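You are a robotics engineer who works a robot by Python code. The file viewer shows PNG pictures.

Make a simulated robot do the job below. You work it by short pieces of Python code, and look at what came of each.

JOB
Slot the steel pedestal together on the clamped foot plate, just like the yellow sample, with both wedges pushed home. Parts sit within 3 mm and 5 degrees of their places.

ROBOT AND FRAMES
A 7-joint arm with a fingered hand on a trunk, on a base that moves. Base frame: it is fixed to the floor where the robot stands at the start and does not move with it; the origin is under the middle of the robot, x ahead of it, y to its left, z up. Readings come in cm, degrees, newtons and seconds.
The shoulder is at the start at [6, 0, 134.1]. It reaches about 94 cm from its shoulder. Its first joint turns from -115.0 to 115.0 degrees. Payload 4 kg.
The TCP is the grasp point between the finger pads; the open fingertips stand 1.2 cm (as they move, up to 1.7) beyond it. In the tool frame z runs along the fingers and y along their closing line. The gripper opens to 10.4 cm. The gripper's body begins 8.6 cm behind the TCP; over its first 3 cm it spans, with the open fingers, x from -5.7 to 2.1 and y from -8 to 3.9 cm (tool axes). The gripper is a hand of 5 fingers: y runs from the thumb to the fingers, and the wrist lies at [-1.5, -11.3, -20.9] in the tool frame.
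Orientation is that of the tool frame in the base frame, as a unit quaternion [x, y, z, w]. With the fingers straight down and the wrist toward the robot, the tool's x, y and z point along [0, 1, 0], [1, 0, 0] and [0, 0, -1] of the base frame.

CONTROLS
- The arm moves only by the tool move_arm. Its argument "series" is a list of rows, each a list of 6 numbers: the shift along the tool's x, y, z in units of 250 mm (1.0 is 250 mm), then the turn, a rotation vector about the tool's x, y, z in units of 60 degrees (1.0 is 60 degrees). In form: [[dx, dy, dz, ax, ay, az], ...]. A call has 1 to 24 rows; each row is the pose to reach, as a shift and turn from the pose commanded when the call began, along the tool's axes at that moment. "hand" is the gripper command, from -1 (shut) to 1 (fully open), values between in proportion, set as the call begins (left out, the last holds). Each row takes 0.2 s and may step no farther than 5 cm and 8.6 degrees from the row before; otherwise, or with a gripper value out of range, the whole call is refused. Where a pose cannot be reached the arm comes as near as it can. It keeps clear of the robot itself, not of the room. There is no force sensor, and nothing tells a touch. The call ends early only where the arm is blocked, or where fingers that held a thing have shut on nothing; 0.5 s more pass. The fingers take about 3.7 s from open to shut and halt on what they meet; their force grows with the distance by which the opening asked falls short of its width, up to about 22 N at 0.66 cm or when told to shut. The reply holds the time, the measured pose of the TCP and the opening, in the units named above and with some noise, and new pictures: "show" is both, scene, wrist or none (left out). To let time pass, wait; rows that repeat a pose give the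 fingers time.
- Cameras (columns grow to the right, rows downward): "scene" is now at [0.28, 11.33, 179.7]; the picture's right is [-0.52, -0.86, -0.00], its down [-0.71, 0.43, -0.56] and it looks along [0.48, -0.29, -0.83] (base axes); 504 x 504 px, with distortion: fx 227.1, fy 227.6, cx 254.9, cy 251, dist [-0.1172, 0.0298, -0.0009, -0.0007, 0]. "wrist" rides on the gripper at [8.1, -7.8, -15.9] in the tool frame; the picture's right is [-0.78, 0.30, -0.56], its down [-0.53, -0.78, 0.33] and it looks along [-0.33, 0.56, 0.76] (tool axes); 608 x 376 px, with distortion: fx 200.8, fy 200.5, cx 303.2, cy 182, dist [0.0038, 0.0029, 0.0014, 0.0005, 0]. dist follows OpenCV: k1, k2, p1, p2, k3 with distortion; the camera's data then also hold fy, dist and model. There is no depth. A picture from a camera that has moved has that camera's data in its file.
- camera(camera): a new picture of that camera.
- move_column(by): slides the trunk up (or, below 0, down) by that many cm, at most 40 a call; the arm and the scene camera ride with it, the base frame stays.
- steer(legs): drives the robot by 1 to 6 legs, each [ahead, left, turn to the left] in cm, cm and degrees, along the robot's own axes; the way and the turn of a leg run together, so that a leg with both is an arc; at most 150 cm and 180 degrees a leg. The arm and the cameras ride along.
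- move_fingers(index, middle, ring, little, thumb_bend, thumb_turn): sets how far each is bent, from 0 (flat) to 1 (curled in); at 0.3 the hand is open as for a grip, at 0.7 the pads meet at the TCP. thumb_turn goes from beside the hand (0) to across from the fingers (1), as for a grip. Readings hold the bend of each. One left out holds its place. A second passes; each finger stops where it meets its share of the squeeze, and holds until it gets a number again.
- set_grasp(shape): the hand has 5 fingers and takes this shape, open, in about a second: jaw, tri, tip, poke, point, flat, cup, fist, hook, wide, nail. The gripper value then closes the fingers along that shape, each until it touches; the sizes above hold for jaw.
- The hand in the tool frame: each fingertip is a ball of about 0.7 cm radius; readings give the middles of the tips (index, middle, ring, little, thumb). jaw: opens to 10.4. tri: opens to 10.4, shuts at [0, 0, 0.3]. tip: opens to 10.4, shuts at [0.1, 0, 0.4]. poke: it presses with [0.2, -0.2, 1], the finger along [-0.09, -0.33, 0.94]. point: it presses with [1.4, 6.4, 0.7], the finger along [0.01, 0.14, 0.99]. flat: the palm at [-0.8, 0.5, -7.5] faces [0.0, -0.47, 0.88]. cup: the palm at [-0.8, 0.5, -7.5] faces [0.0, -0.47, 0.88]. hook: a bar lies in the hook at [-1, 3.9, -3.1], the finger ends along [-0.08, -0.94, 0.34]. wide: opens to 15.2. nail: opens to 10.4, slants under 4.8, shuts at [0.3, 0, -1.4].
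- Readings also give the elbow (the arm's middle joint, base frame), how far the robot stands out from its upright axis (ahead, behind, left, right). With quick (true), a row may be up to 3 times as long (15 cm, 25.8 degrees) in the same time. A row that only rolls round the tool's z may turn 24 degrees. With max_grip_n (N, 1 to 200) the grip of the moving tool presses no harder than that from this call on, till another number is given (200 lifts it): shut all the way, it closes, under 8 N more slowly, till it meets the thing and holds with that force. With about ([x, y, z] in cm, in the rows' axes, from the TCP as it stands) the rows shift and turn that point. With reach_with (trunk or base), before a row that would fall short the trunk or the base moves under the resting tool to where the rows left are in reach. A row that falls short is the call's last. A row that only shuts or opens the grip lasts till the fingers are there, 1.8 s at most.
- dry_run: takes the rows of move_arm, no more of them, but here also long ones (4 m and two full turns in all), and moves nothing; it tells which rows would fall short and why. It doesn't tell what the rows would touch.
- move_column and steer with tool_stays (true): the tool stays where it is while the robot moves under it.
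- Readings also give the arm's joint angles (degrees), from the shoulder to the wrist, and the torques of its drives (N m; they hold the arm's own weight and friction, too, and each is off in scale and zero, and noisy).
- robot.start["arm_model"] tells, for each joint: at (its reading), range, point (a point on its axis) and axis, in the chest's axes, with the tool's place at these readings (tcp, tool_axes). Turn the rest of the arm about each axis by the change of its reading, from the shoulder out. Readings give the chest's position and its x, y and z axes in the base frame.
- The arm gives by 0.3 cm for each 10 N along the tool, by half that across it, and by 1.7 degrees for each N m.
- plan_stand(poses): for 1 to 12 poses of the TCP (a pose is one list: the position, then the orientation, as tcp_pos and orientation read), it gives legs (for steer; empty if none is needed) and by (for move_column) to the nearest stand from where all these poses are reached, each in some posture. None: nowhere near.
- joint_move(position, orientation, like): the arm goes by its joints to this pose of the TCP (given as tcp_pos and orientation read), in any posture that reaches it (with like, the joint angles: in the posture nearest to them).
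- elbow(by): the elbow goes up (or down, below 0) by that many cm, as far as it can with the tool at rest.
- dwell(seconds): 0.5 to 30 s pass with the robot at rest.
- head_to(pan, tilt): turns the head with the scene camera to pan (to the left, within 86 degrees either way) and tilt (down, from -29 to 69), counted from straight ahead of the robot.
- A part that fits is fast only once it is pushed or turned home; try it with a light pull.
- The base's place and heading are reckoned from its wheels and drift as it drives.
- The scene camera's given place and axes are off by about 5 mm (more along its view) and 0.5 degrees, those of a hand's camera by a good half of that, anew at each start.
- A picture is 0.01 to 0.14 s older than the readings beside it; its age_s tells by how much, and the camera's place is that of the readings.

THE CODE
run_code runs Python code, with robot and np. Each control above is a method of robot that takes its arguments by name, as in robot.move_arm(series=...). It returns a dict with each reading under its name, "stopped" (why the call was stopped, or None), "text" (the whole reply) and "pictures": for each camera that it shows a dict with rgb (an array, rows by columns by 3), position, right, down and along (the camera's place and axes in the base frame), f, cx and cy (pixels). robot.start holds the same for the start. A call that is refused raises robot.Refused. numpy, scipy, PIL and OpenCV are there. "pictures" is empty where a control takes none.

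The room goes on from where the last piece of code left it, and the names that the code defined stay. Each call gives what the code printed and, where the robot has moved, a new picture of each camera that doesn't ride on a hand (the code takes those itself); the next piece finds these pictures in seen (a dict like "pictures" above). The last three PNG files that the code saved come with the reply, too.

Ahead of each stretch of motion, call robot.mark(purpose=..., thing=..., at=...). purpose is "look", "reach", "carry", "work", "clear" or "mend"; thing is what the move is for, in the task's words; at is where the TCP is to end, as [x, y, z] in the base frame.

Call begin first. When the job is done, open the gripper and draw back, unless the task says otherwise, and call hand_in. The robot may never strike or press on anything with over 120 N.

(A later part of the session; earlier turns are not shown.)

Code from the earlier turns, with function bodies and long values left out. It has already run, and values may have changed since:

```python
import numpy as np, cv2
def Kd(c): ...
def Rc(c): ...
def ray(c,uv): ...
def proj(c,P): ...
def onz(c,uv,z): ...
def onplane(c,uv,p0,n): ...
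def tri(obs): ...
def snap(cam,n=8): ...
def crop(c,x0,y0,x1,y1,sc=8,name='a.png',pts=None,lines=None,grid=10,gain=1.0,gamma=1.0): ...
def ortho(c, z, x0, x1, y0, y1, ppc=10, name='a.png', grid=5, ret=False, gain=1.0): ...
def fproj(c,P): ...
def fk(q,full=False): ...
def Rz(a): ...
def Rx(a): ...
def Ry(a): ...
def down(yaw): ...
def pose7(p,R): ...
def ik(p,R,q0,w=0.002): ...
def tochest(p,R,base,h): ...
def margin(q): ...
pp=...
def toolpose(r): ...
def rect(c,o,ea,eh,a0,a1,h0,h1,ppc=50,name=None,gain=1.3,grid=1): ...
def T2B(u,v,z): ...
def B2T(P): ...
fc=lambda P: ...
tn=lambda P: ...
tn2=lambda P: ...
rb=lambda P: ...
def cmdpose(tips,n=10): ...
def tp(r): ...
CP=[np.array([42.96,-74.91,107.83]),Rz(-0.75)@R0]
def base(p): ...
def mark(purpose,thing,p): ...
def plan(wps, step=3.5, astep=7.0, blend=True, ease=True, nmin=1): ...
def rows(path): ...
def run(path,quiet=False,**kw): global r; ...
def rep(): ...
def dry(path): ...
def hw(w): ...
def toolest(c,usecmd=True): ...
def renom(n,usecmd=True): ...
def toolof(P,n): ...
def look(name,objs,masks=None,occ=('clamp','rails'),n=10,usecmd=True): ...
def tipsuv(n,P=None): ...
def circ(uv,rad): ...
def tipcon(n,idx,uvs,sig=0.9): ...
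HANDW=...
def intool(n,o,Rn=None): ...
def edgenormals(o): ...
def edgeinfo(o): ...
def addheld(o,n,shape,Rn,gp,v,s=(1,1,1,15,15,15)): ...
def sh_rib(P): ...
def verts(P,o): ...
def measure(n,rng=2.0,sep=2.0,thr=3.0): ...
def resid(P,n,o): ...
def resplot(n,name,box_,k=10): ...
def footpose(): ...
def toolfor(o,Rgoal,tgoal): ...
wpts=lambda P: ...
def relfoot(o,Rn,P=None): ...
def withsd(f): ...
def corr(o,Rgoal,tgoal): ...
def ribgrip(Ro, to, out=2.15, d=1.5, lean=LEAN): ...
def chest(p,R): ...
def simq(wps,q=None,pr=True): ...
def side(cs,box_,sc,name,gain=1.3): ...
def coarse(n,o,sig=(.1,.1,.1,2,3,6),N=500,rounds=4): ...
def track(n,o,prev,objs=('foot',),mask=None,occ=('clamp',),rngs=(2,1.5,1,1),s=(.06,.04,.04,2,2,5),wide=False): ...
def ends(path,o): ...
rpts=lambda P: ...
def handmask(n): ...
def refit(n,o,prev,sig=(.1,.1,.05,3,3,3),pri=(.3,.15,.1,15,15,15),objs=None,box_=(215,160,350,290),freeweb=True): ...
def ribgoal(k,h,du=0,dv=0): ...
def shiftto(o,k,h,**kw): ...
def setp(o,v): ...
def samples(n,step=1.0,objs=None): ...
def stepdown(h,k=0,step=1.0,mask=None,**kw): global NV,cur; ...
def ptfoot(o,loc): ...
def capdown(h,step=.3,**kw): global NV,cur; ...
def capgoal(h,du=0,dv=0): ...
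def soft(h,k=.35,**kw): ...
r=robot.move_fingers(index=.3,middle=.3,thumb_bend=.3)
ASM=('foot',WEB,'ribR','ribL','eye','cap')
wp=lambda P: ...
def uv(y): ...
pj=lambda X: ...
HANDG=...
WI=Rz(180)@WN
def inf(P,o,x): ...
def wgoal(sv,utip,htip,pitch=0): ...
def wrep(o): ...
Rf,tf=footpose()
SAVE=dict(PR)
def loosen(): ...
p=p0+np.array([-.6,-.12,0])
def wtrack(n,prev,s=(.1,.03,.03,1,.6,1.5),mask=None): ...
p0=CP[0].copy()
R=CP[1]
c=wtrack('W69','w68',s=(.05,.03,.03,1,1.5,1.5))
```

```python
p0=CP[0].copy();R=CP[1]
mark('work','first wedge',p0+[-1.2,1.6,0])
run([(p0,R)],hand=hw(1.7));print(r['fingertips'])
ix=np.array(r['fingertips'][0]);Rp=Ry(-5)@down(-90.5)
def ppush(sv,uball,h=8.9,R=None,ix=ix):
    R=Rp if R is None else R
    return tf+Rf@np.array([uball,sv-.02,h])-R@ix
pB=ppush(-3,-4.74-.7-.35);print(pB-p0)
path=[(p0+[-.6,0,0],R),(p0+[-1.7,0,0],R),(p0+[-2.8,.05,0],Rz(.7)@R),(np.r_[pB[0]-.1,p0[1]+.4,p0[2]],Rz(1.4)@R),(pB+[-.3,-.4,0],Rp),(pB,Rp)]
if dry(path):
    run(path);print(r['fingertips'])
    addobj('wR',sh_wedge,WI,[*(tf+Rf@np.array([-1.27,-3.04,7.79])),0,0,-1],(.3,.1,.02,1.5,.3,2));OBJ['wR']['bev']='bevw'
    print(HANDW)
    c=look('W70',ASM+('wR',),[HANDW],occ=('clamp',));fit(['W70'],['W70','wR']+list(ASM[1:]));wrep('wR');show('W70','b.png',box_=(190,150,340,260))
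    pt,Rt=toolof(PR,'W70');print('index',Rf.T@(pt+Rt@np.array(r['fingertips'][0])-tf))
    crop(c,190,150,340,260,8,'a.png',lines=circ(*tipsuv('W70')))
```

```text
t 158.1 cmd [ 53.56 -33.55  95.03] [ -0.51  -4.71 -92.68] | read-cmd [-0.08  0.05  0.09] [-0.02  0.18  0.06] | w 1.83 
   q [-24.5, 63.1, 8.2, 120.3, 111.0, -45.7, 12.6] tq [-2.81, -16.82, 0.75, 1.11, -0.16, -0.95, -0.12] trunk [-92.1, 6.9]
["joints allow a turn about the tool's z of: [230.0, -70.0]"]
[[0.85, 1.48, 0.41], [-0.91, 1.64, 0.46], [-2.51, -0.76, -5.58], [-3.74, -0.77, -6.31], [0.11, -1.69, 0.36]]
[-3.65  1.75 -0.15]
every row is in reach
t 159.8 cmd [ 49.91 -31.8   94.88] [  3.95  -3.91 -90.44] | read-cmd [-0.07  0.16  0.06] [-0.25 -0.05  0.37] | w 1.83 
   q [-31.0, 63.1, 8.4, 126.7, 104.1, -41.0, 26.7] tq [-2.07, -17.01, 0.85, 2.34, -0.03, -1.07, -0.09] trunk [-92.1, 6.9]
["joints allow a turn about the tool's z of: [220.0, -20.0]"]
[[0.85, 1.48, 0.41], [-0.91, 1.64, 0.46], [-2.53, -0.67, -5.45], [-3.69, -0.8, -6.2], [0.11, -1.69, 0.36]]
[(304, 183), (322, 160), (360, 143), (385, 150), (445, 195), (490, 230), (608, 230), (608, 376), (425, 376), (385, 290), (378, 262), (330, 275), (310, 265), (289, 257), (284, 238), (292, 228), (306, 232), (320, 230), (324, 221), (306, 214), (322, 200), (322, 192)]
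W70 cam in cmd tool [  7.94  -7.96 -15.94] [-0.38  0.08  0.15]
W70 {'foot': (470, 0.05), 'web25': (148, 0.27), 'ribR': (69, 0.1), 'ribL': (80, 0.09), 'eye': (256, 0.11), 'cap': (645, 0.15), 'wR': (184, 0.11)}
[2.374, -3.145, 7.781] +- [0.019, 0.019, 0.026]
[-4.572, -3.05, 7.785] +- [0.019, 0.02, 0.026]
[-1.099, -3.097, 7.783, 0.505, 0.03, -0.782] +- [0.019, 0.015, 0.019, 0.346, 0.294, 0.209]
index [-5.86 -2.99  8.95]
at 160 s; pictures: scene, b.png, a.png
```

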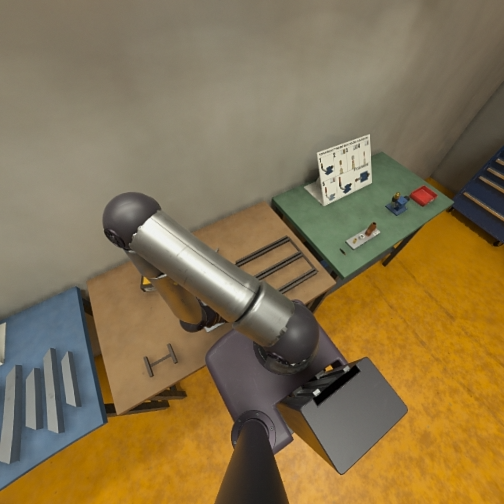

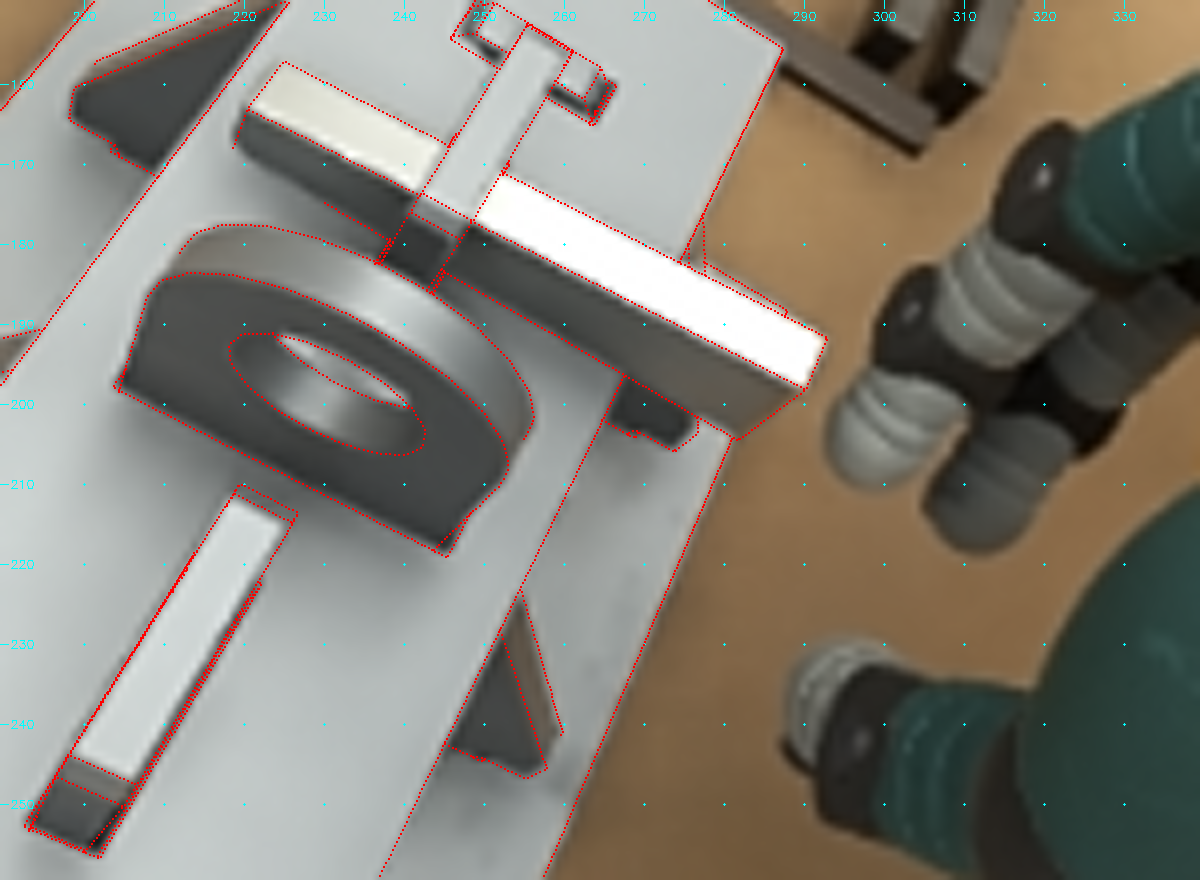

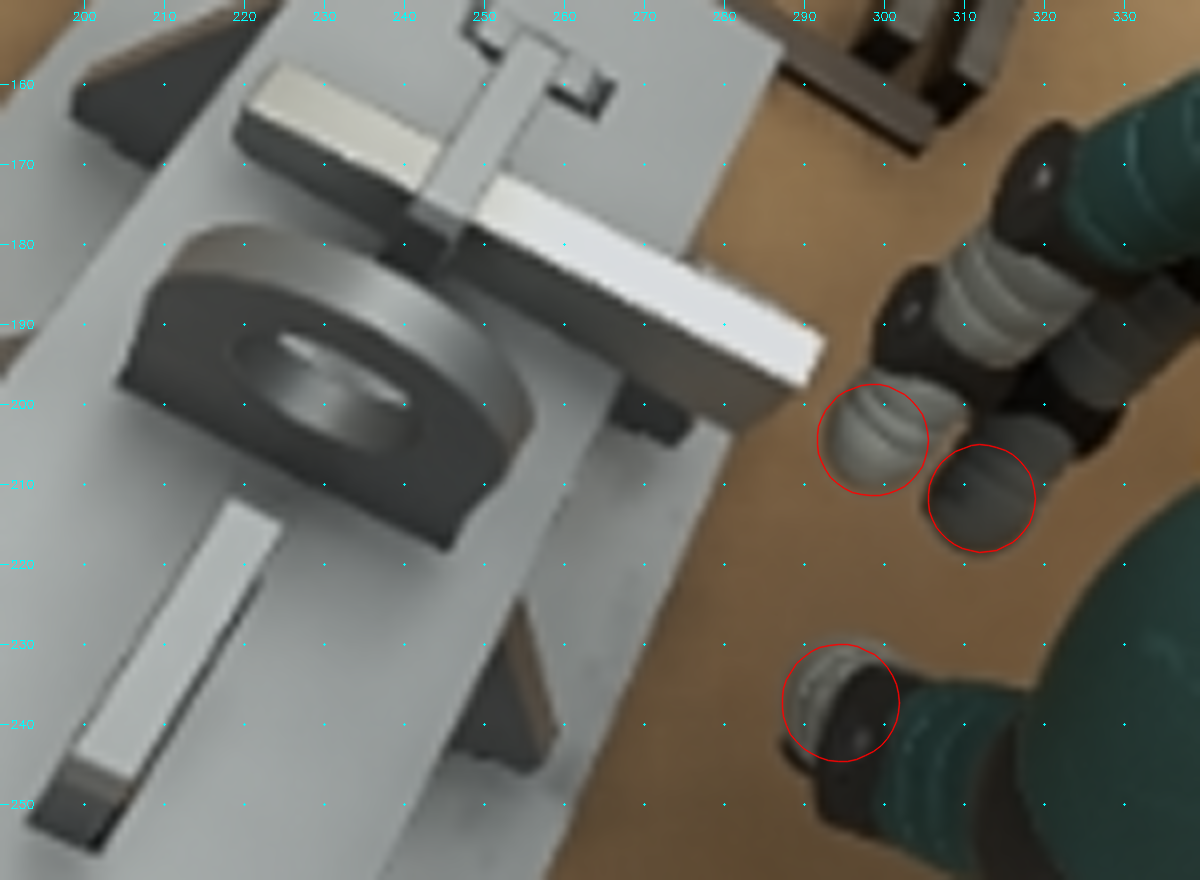

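```python
def force(ra,rb):
    q=np.array(rb['joint angles']);p,Rt,pts,axs=fk(q,True)
    J=np.cross(axs,(p-pts)/100);d=np.array(rb['joint torques'])-np.array(ra['joint torques']);w=1/np.array([.5,.6,.4,.4,.12,.12,.08])
    F=np.linalg.lstsq(J*w[:,None],d*w,rcond=None)[0];return RT.T@np.array(rb['chest axes']).T@F
print('bump',force(VIEW['W65']['c']['r'],VIEW['W66']['c']['r']))
HANDP=[[(290,208),(292,197),(298,184),(312,167),(322,160),(360,143),(385,150),(445,195),(490,230),(608,230),(608,376),(425,376),(385,290),(378,262),(330,275),(310,265),(289,254),(284,238),(292,227),(306,232),(318,230),(320,221),(306,220),(302,213)]]
def wlook(n,ws,mask=None,name='b.png'):
    c=look(n,ASM+tuple(ws),[mask or HANDP],occ=('clamp',));fit([n],[n]+list(ASM[1:]),quiet=True)
    o=ws[0];PRI[o+'.x']=(PR[o+'.x'],1.);coarse(n,o,(.25,0.0,0,0,0,0),N=60,rounds=3)
    fit([n],[n]+list(ws)+list(ASM[1:]))
    for o in ws: wrep(o)
    pp('web25','cap')
    for s_ in(1,-1): withsd(lambda P:inf(P,'web25',[s_*P['P']/2,9.5,0]))
    pt,Rt=toolof(PR,n);print('index',Rf.T@(pt+Rt@np.array(r['fingertips'][0])-tf),'tool-cmd',pt-CP[0]);show(n,name,box_=(190,140,340,270));return c
rfree=r;p0=CP[0].copy()
run([(p0+Rf@np.array([a,0,0]),Rp) for a in(.35,.7,1.1,1.5,1.85,2.15,2.4)]);print(r['fingertips'],force(rfree,r))
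PR['wR.x']+=1.7;c=wlook('W71',['wR'])
```

```text
bump [4.62 0.75 0.03]
t 161.6 cmd [ 52.31 -31.82  94.88] [  3.95  -3.91 -90.44] | read-cmd [-0.05  0.06  0.05] [-0.24 -0.05  0.25] | w 1.84 
   q [-28.3, 62.6, 8.1, 123.8, 105.5, -42.0, 21.2] tq [-1.99, -17.57, 0.77, 1.7, -0.15, -1.2, 0.04] trunk [-92.1, 6.9]
["joints allow a turn about the tool's z of: [240.0, -40.0]"]
[[0.79, 1.47, 0.36], [-0.91, 1.64, 0.46], [-2.53, -0.67, -5.45], [-3.69, -0.8, -6.2], [0.11, -1.69, 0.36]] [1.27 0.23 0.75]
W71 cam in cmd tool [  7.83  -7.99 -15.89] [-0.45  0.07  0.13]
coarse [ 57.1  -33.41  93.43   0.51   0.03  -1.27] 10.281482971701095
W71 {'foot': (403, 0.04), 'web25': (157, 0.25), 'ribR': (57, 0.11), 'ribL': (69, 0.06), 'eye': (219, 0.13), 'cap': (609, 0.09), 'wR': (147, 0.09)}
[4.007, -3.11, 7.785] +- [0.032, 0.021, 0.027]
[-2.939, -2.995, 7.787] +- [0.032, 0.023, 0.026]
[0.534, -3.052, 7.786, 0.968, 0.004, -0.946] +- [0.032, 0.017, 0.02, 0.445, 0.297, 0.221]
web25 [56.649, -30.346, 85.654, -0.061, -0.062, -0.587] sd [0.037, 0.023, 0.018, 0.14, 0.218, 0.109]
cap [56.567, -30.335, 92.634, -0.288, -0.198, -0.407] sd [0.012, 0.01, 0.011, 0.103, 0.222, 0.036]

[0.038, -3.014, 9.508] +- [0.019, 0.014, 0.019]
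[0.048, 2.98, 9.502] +- [0.016, 0.014, 0.019]
index [-3.55 -3.    8.95] tool-cmd [-0.1   0.01 -0.  ]
at 162 s; pictures: scene, b.png
```

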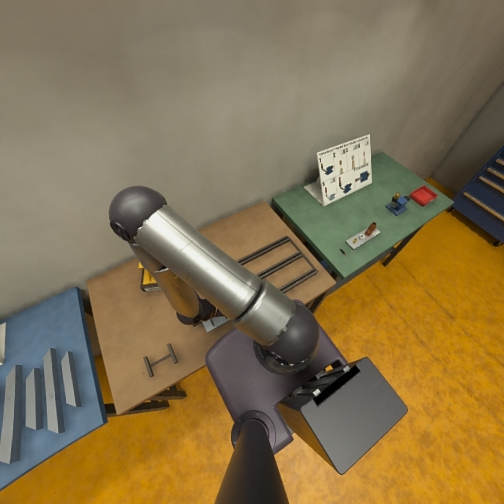

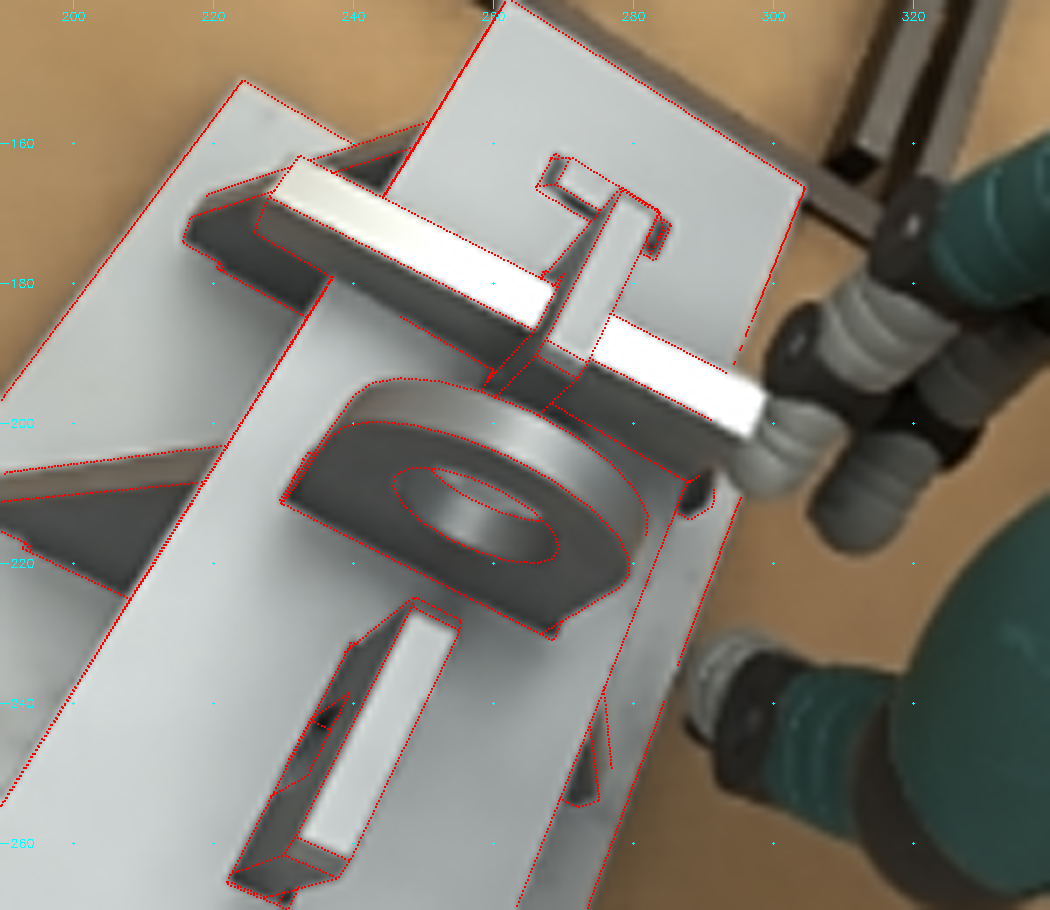

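```python
p0=CP[0].copy()
run([(p0+Rf@np.array([a,0,0]),Rp) for a in(.2,.4,.6,.8)]);print(r['fingertips'],force(rfree,r))
PR['wR.x']+=.3;c=wlook('W72',['wR'])
```

```text
t 162.5 cmd [ 53.11 -31.83  94.88] [  3.95  -3.91 -90.44] | read-cmd [-0.47  0.04  0.06] [-0.34  0.08  0.01] | w 1.71 
   q [-27.6, 62.6, 8.1, 123.2, 106.0, -42.3, 20.0] tq [-2.28, -20.26, -0.94, -2.33, -1.22, -1.66, 0.12] trunk [-92.1, 6.9]
["joints allow a turn about the tool's z of: [240.0, -50.0]"]
[[0.81, 1.43, 0.38], [-0.91, 1.64, 0.46], [-2.53, -0.67, -5.45], [-3.69, -0.8, -6.2], [0.11, -1.69, 0.36]] [ 9.5   0.34 -0.22]
W72 cam in cmd tool [  7.45  -7.86 -16.09] [-0.23 -0.15  0.03]
coarse [ 57.29 -33.38  93.44   0.97  -0.    -1.43] 10.06828270720515
W72 {'foot': (391, 0.04), 'web25': (64, 0.33), 'ribR': (45, 0.15), 'ribL': (59, 0.11), 'eye': (215, 0.1), 'cap': (576, 0.09), 'wR': (133, 0.09)}
[4.229, -3.085, 7.785] +- [0.031, 0.022, 0.027]
[-2.717, -3.003, 7.787] +- [0.031, 0.027, 0.027]
[0.756, -3.044, 7.786, 0.968, 0.012, -0.675] +- [0.031, 0.02, 0.02, 0.55, 0.298, 0.235]
web25 [56.548, -30.34, 85.657, -0.049, 0.015, -0.555] sd [0.058, 0.025, 0.018, 0.16, 0.345, 0.196]
cap [56.675, -30.337, 92.636, -0.294, -0.376, -0.389] sd [0.012, 0.01, 0.012, 0.106, 0.225, 0.037]

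[-0.049, -3.01, 9.51] +- [0.021, 0.017, 0.02]
[-0.043, 2.984, 9.504] +- [0.023, 0.017, 0.02]
index [-3.17 -2.99  8.95] tool-cmd [-0.54 -0.01  0.01]
at 163 s; pictures: scene, b.png
```

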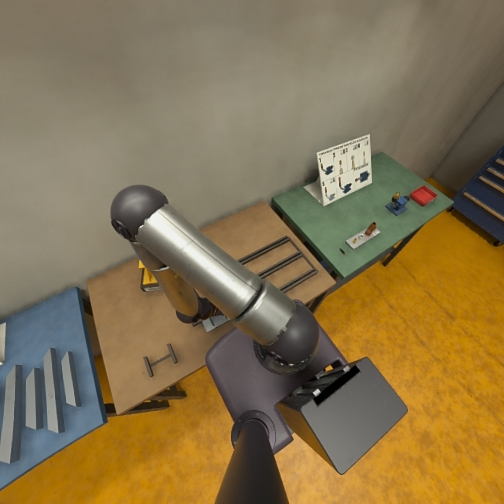

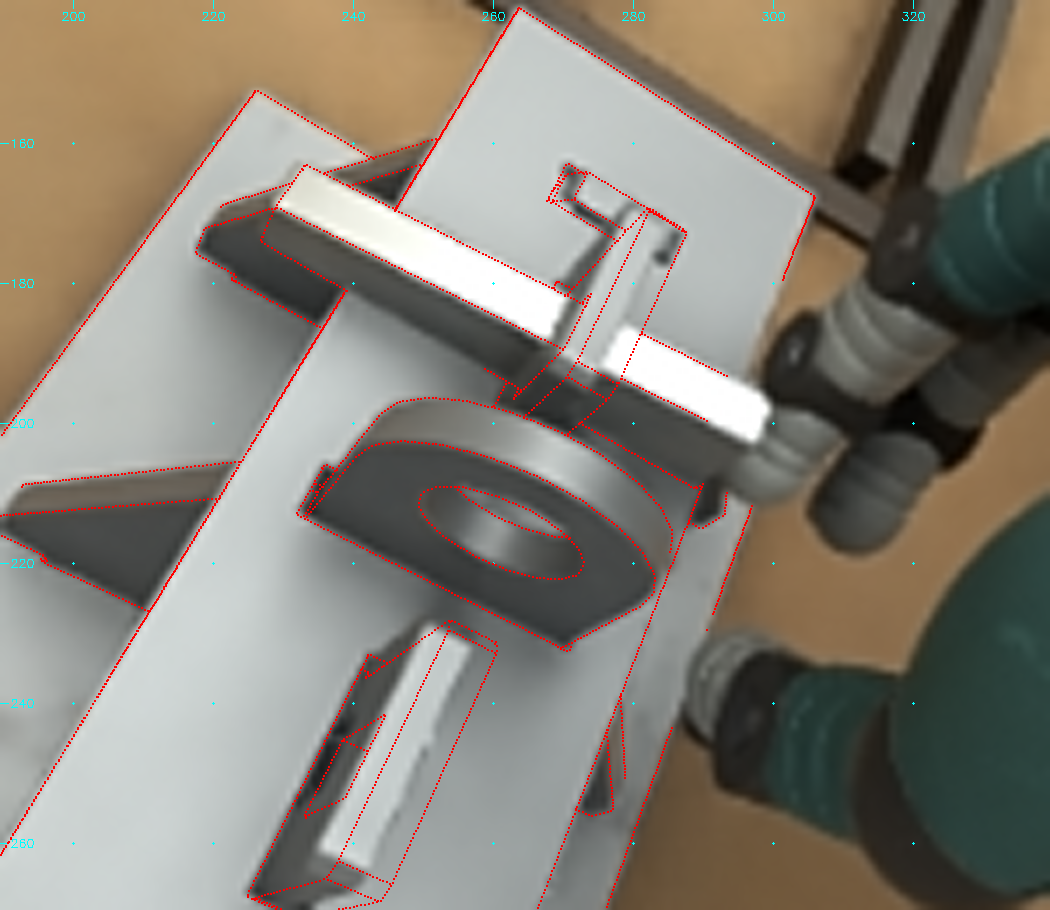

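```python
for a,b in(('W3','W5'),('W12','W13'),('W36','W38'),('W47','W49')): print(a,b,force(VIEW[a]['c']['r'],VIEW[b]['c']['r']))
rs_=[robot.camera(camera='wrist') for i in range(10)]
rr=dict(r);
if 'joint torques' in rs_[0]: rr['joint torques']=np.mean([x['joint torques'] for x in rs_],0);print(force(rfree,rr))
for o in ASM[1:]:
    for k,s in zip(('x','y','z','rx','ry','rz'),(.1,.03,.08,.3,1.2,.4)): PRI[o+'.'+k]=(SAVE[o+'.'+k],s)
PR['web25.x']=56.66;PR['web25.ry']=.8
fit(['W72'],['W72','wR']+list(ASM[1:]),rngs=(2,1.5,1,1));pp(*ASM[1:]);wrep('wR')
for s_ in(1,-1): withsd(lambda P:inf(P,'web25',[s_*P['P']/2,9.5,0]))
show('W72','b.png',box_=(90,130,330,376));side([VIEW['W71']['c'],VIEW['W72']['c']],(90,130,330,376),3,'a.png',gain=1.1)
```

```text
W3 W5 [ 0.07 -0.78  6.18]
W12 W13 [0.07 0.32 3.84]
W36 W38 [-1.36  0.16  5.78]
W47 W49 [-0.87 -0.55  7.87]
W72 {'foot': (391, 0.04), 'web25': (150, 0.23), 'ribR': (45, 0.16), 'ribL': (60, 0.09), 'eye': (210, 0.1), 'cap': (570, 0.09), 'wR': (139, 0.09)}
web25 [56.626, -30.343, 85.647, -0.054, 0.943, -0.486] sd [0.057, 0.025, 0.037, 0.147, 0.323, 0.113]
ribR [56.571, -36.346, 85.673, 0.127, -0.082, -0.419] sd [0.026, 0.026, 0.051, 0.245, 0.422, 0.29]
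ribL [56.658, -24.328, 85.682, 0.204, -1.102, -0.595] sd [0.068, 0.012, 0.076, 0.152, 0.512, 0.104]
eye [56.63, -30.32, 85.625, -0.05, 0.019, -0.809] sd [0.025, 0.02, 0.047, 0.106, 0.154, 0.201]
cap [56.674, -30.337, 92.635, -0.295, -0.403, -0.389] sd [0.012, 0.01, 0.015, 0.106, 0.239, 0.037]

[4.227, -3.085, 7.785] +- [0.031, 0.022, 0.027]
[-2.718, -3.001, 7.787] +- [0.031, 0.026, 0.027]
[0.754, -3.043, 7.786, 0.979, 0.011, -0.688] +- [0.031, 0.02, 0.02, 0.537, 0.298, 0.233]
[0.187, -3.012, 9.5] +- [0.019, 0.017, 0.038]
[0.187, 2.982, 9.494] +- [0.018, 0.017, 0.037]
at 163 s; pictures: b.png, a.png
```

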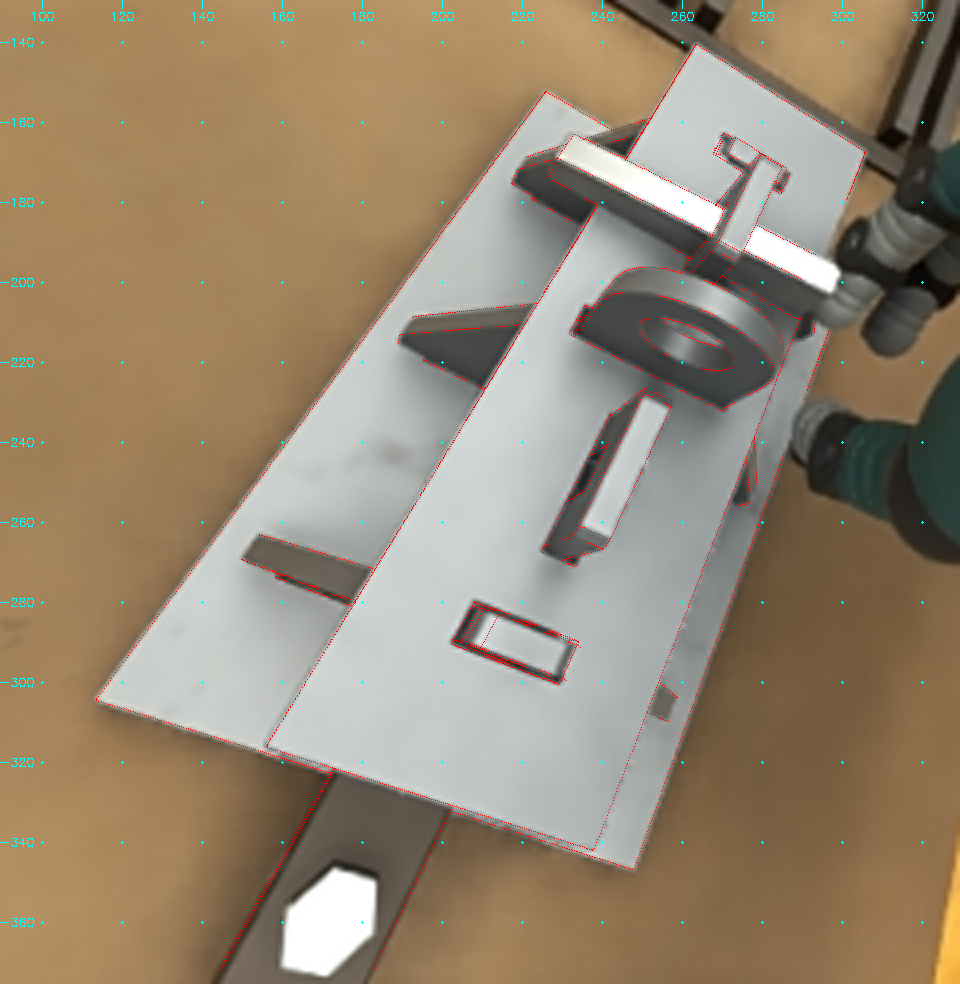

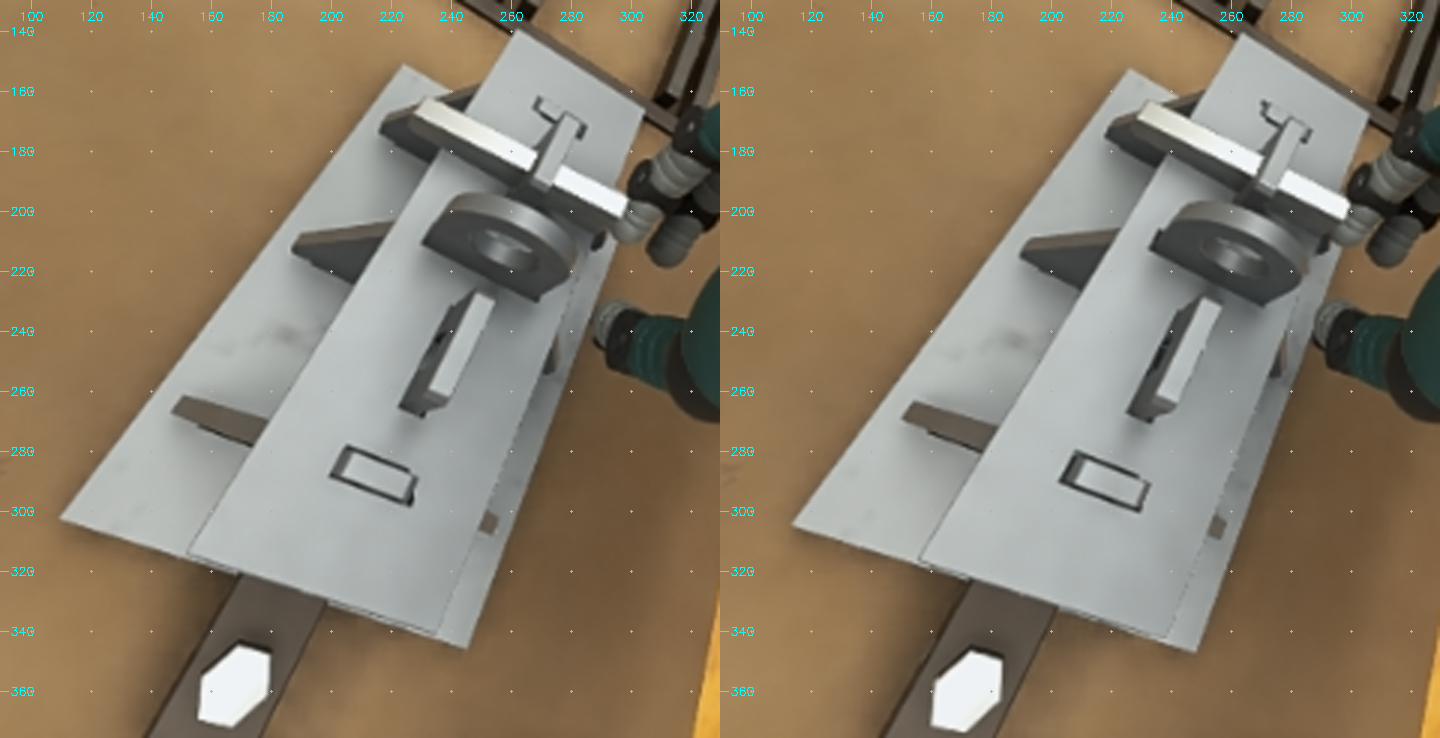

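```python
def wlook(n,ws,mask=None,name='b.png',starts=((56.58,-.1),(56.66,.8))):
    c=look(n,ASM+tuple(ws),[mask or HANDP],occ=('clamp',));fit([n],[n]+list(ASM[1:]),quiet=True)
    PR['web25.x']=56.62;PR['web25.ry']=(PR['cap.x']-56.555)/.118
    o=ws[0];PRI[o+'.x']=(PR[o+'.x'],1.);coarse(n,o,(.25,0.0,0,0,0,0),N=60,rounds=3)
    fit([n],[n]+list(ws)+list(ASM[1:]),rngs=(2,1.5,1,1))
    for o in ws: wrep(o)
    pp('web25','cap','eye')
    for s_ in(1,-1): withsd(lambda P:inf(P,'web25',[s_*P['P']/2,9.5,0]))
    pt,Rt=toolof(PR,n);print('tips',((pt+np.array(r['fingertips'])@Rt.T-tf)@Rf)[[0,1,4]].round(2).tolist(),'tool-cmd',pt-CP[0]);show(n,name,box_=(190,140,340,270));return c
p0=CP[0].copy()
run([(p0+Rf@np.array([a,0,0]),Rp) for a in(.18,.35)]);print(r['fingertips'],force(rfree,r))
c=wlook('W73',['wR'])
```

```text
t 163.2 cmd [ 53.46 -31.83  94.88] [  3.95  -3.91 -90.44] | read-cmd [-0.76  0.01  0.1 ] [-0.2   0.19 -0.21] | w 1.83 
   q [-27.1, 62.6, 8.2, 122.7, 106.5, -42.4, 19.0] tq [-2.12, -21.77, -1.44, -5.34, -2.11, -2.06, 0.25] trunk [-92.1, 6.9]
["joints allow a turn about the tool's z of: [240.0, -50.0]"]
[[0.78, 1.51, 0.29], [-0.91, 1.64, 0.46], [-2.53, -0.67, -5.45], [-3.69, -0.8, -6.2], [0.11, -1.69, 0.36]] [15.59  0.64 -0.28]
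W73 cam in cmd tool [  7.36  -7.8  -15.92] [-0.   -0.38 -0.11]
coarse [ 57.38 -33.37  93.44   0.98   0.    -1.18] 10.349038909734624
W73 {'foot': (388, 0.04), 'web25': (162, 0.19), 'ribR': (45, 0.12), 'ribL': (58, 0.09), 'eye': (197, 0.12), 'cap': (573, 0.1), 'wR': (153, 0.09)}
[4.317, -3.032, 7.785] +- [0.029, 0.02, 0.027]
[-2.629, -3.035, 7.787] +- [0.029, 0.023, 0.027]
[0.844, -3.034, 7.786, 0.825, 0.015, 0.019] +- [0.029, 0.017, 0.02, 0.423, 0.298, 0.225]
web25 [56.637, -30.344, 85.622, -0.048, 0.971, -0.387] sd [0.056, 0.025, 0.043, 0.156, 0.32, 0.102]
cap [56.684, -30.336, 92.632, -0.359, -0.13, -0.25] sd [0.012, 0.01, 0.015, 0.107, 0.237, 0.038]
eye [56.599, -30.339, 85.65, -0.165, 0.386, -0.745] sd [0.029, 0.021, 0.049, 0.117, 0.176, 0.208]

[0.207, -3.013, 9.474] +- [0.019, 0.018, 0.045]
[0.197, 2.981, 9.468] +- [0.018, 0.018, 0.043]
tips [[-3.08, -3.09, 9.01], [-4.75, -3.22, 8.7], [-3.73, 0.11, 8.87]] tool-cmd [-0.76 -0.03 -0.01]
at 163 s; pictures: scene, b.png
```

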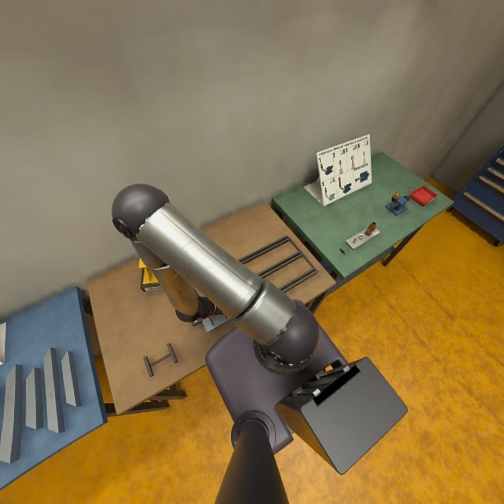

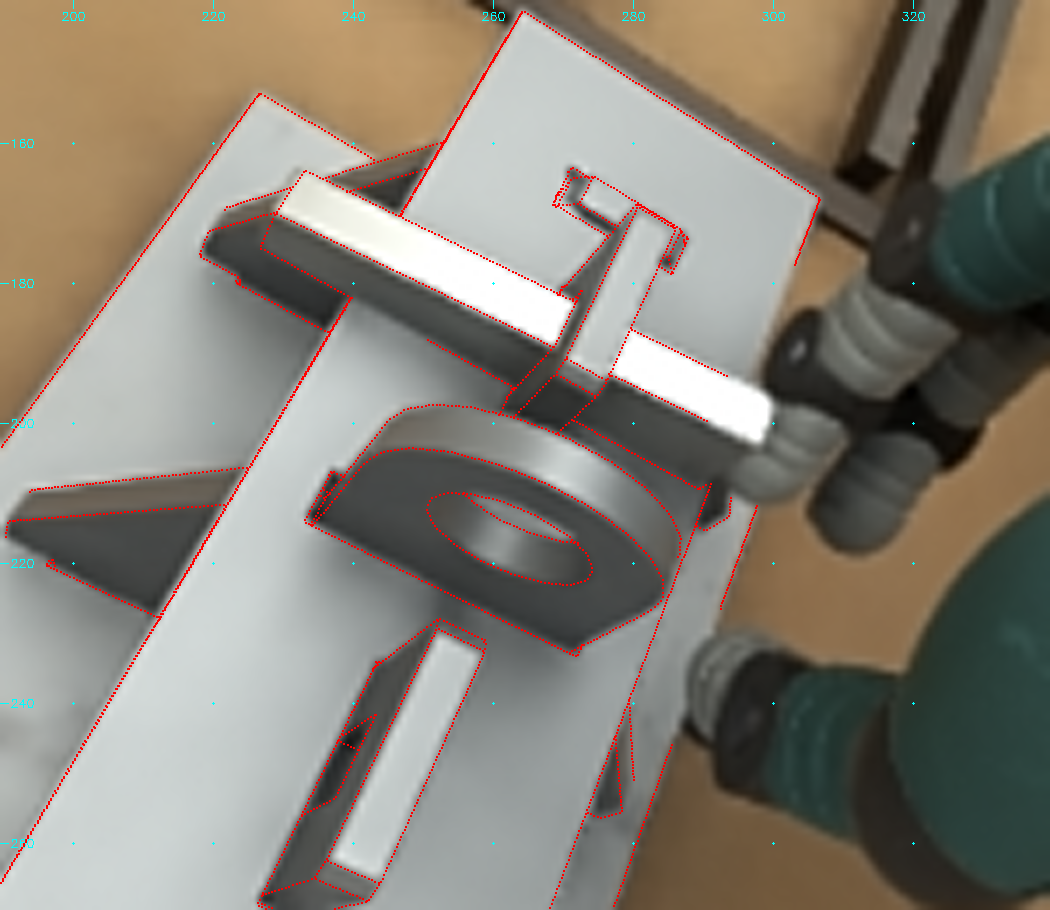

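```python
def Rl(a): return Ry(-a)@down(-90.5)
def FP(u,v,h): return tf+Rf@np.array([u,v,h])
p0=CP[0].copy();print(Rf.T@(p0-tf))
pC=FP(-2.55,-3.13,9.3)
path=[(p0+[-.6,0,0],Rp),(p0+[-1.3,0,0],Rp),(FP(-4.8,-2.0,9.25),Rl(7)),(FP(-4.7,-2.8,9.3),Rl(10)),(FP(-4.2,-3.13,9.3),Rl(13)),(FP(-3.5,-3.13,9.3),Rl(15)),(FP(-2.9,-3.13,9.3),Rl(16)),(pC,Rl(16))]
if dry(path):
    mark('work','first wedge',pC);run(path);print(r['fingertips'],force(rfree,r))
    PR['wR.x']-=.1;c=wlook('W74',['wR']);crop(c,220,160,350,270,9,'a.png')
```

```text
[-3.12 -1.54  9.24]
every row is in reach
t 165.1 cmd [ 54.02 -33.43  94.95] [ 12.63 -12.52 -89.86] | read-cmd [-0.1  -0.01 -0.1 ] [-0.04  0.3  -0.12] | w 1.81 
   q [-35.2, 64.7, 1.1, 126.6, 91.8, -38.9, 43.2] tq [-2.74, -16.55, 0.17, 2.26, 0.0, -1.04, -0.17] trunk [-92.1, 6.9]
["joints allow a turn about the tool's z of: [210.0, -30.0]"]
[[0.9, 1.58, 0.39], [-0.91, 1.64, 0.46], [-2.53, -0.67, -5.45], [-3.69, -0.8, -6.2], [0.11, -1.69, 0.36]] [ 0.37 -0.79 -1.42]
W74 cam in cmd tool [  8.21  -7.74 -15.68] [-0.14 -0.27  0.15]
coarse [ 57.3  -33.36  93.44   0.83   0.01  -0.47] 11.526797625070428
W74 {'foot': (353, 0.05), 'web25': (77, 0.11), 'ribR': (42, 0.17), 'ribL': (72, 0.22), 'eye': (193, 0.12), 'cap': (410, 0.1), 'wR': (159, 0.13)}
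[4.244, -3.023, 7.782] +- [0.022, 0.018, 0.026]
[-2.703, -3.013, 7.785] +- [0.022, 0.021, 0.027]
[0.77, -3.018, 7.784, 0.749, 0.018, -0.082] +- [0.022, 0.016, 0.019, 0.402, 0.297, 0.181]
web25 [56.67, -30.341, 85.609, -0.017, 0.354, -0.344] sd [0.076, 0.027, 0.06, 0.165, 0.413, 0.113]
cap [56.622, -30.323, 92.632, -0.37, -0.426, -0.432] sd [0.013, 0.011, 0.015, 0.121, 0.385, 0.046]
eye [56.615, -30.328, 85.61, -0.096, 0.033, -0.828] sd [0.029, 0.017, 0.05, 0.089, 0.183, 0.206]

[0.141, -3.016, 9.46] +- [0.021, 0.02, 0.061]
[0.126, 2.978, 9.458] +- [0.02, 0.02, 0.059]
tips [[-1.65, -4.7, 9.09], [-3.38, -4.75, 8.53], [-2.41, -1.43, 8.91]] tool-cmd [-0.07  0.01 -0.08]
at 165 s; pictures: scene, b.png, a.png
```

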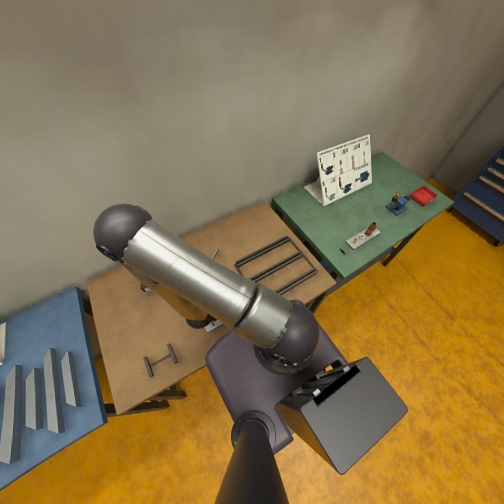

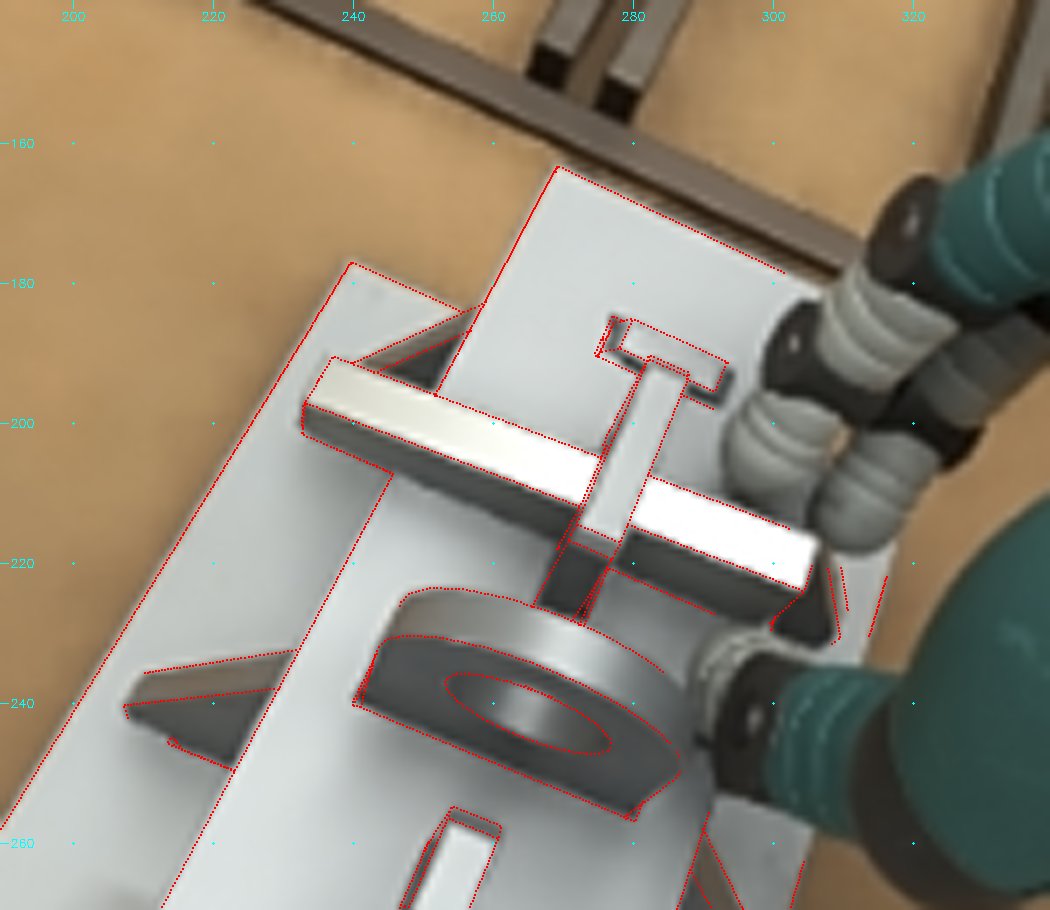

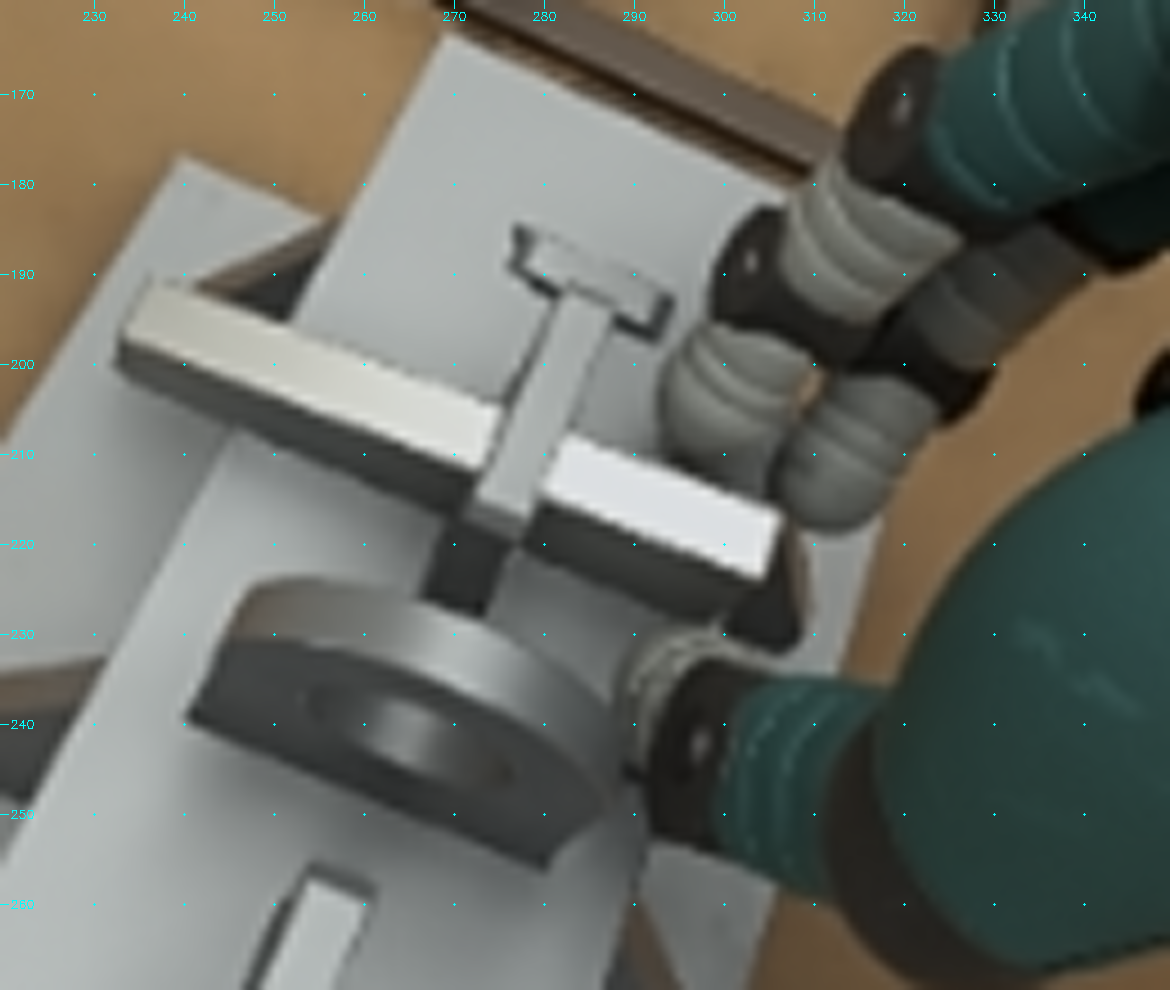

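```python
rfree2=r;p0=CP[0].copy();R=CP[1]
run([(p0,R)],hand=-1,max_grip_n=2.5);print(r['fingertips'],r['bend'],force(rfree2,r))
if r['gripper_width']>.95: run([(p0,R)]*3);print(r['fingertips'])
try:
    run([(p0+[-.15,0,0],R),(p0+[-.32,0,0],R),(p0+[-.5,0,0],R)])
except RuntimeError: pass
print(r['fingertips'],force(rfree2,r))
PR['wR.x']-=.1;c=wlook('W75',['wR'],mask=HANDG);side([VIEW['W74']['c'],c],(225,170,335,265),6,'a.png',gain=1)
```

```text
t 166.6 cmd [ 54.02 -33.43  94.95] [ 12.63 -12.52 -89.86] | read-cmd [-0.   -0.04 -0.05] [-0.02  0.3  -0.24] | w 0.61 
   q [-35.1, 64.7, 1.1, 126.6, 91.8, -38.9, 43.2] tq [-2.29, -16.15, -1.04, 3.47, 0.11, -1.13, -0.12] trunk [-92.1, 6.9]
["joints allow a turn about the tool's z of: [210.0, -30.0]"]
[[0.9, 0.91, 0.41], [-0.87, 1.21, 0.38], [-2.48, -0.71, -5.86], [-3.69, -0.78, -6.43], [-0.02, -1.14, 0.34]] [0.68, 0.66, 0.98, 0.99, 0.68, 1.0] [-0.29 -2.26 -0.95]
t 167.7 cmd [ 53.52 -33.43  94.95] [ 12.63 -12.52 -89.86] | read-cmd [-0.05 -0.01  0.05] [-0.02  0.3  -0.24] | w 0.59 
   q [-35.6, 64.8, 1.4, 127.3, 91.4, -39.0, 44.4] tq [-2.82, -15.37, -0.45, 3.35, -0.11, -1.06, -0.03] trunk [-92.1, 6.9]
["joints allow a turn about the tool's z of: [210.0, -30.0]"]
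[[0.9, 0.91, 0.41], [-0.87, 1.21, 0.38], [-2.48, -0.71, -5.86], [-3.69, -0.78, -6.43], [-0.02, -1.14, 0.34]] [-0.09 -1.53 -1.35]
W75 cam in cmd tool [  8.08  -7.86 -15.77] [-0.03 -0.39  0.15]
coarse [ 57.26 -33.34  93.43   0.75   0.01  -0.57] 11.51556487032384
W75 {'foot': (366, 0.04), 'web25': (113, 0.24), 'ribR': (41, 0.13), 'ribL': (73, 0.14), 'eye': (204, 0.1), 'cap': (457, 0.1), 'wR': (165, 0.1)}
[4.212, -3.016, 7.78] +- [0.022, 0.017, 0.026]
[-2.734, -3.032, 7.784] +- [0.022, 0.019, 0.027]
[0.739, -3.024, 7.782, 0.742, 0.033, 0.132] +- [0.022, 0.015, 0.019, 0.331, 0.296, 0.18]
web25 [56.687, -30.341, 85.604, 0.018, -0.107, -0.899] sd [0.067, 0.027, 0.058, 0.165, 0.367, 0.105]
cap [56.586, -30.331, 92.63, -0.324, 0.008, -0.427] sd [0.013, 0.011, 0.014, 0.113, 0.348, 0.045]
eye [56.62, -30.309, 85.633, 0.047, -0.035, -0.734] sd [0.029, 0.018, 0.047, 0.089, 0.178, 0.209]

[0.052, -3.021, 9.453] +- [0.02, 0.02, 0.06]
[0.094, 2.972, 9.455] +- [0.019, 0.02, 0.057]
tips [[-2.06, -4.02, 9.09], [-3.77, -4.31, 8.64], [-2.96, -1.97, 8.91]] tool-cmd [ 0.01  0.03 -0.06]
at 168 s; pictures: scene, b.png, a.png
```

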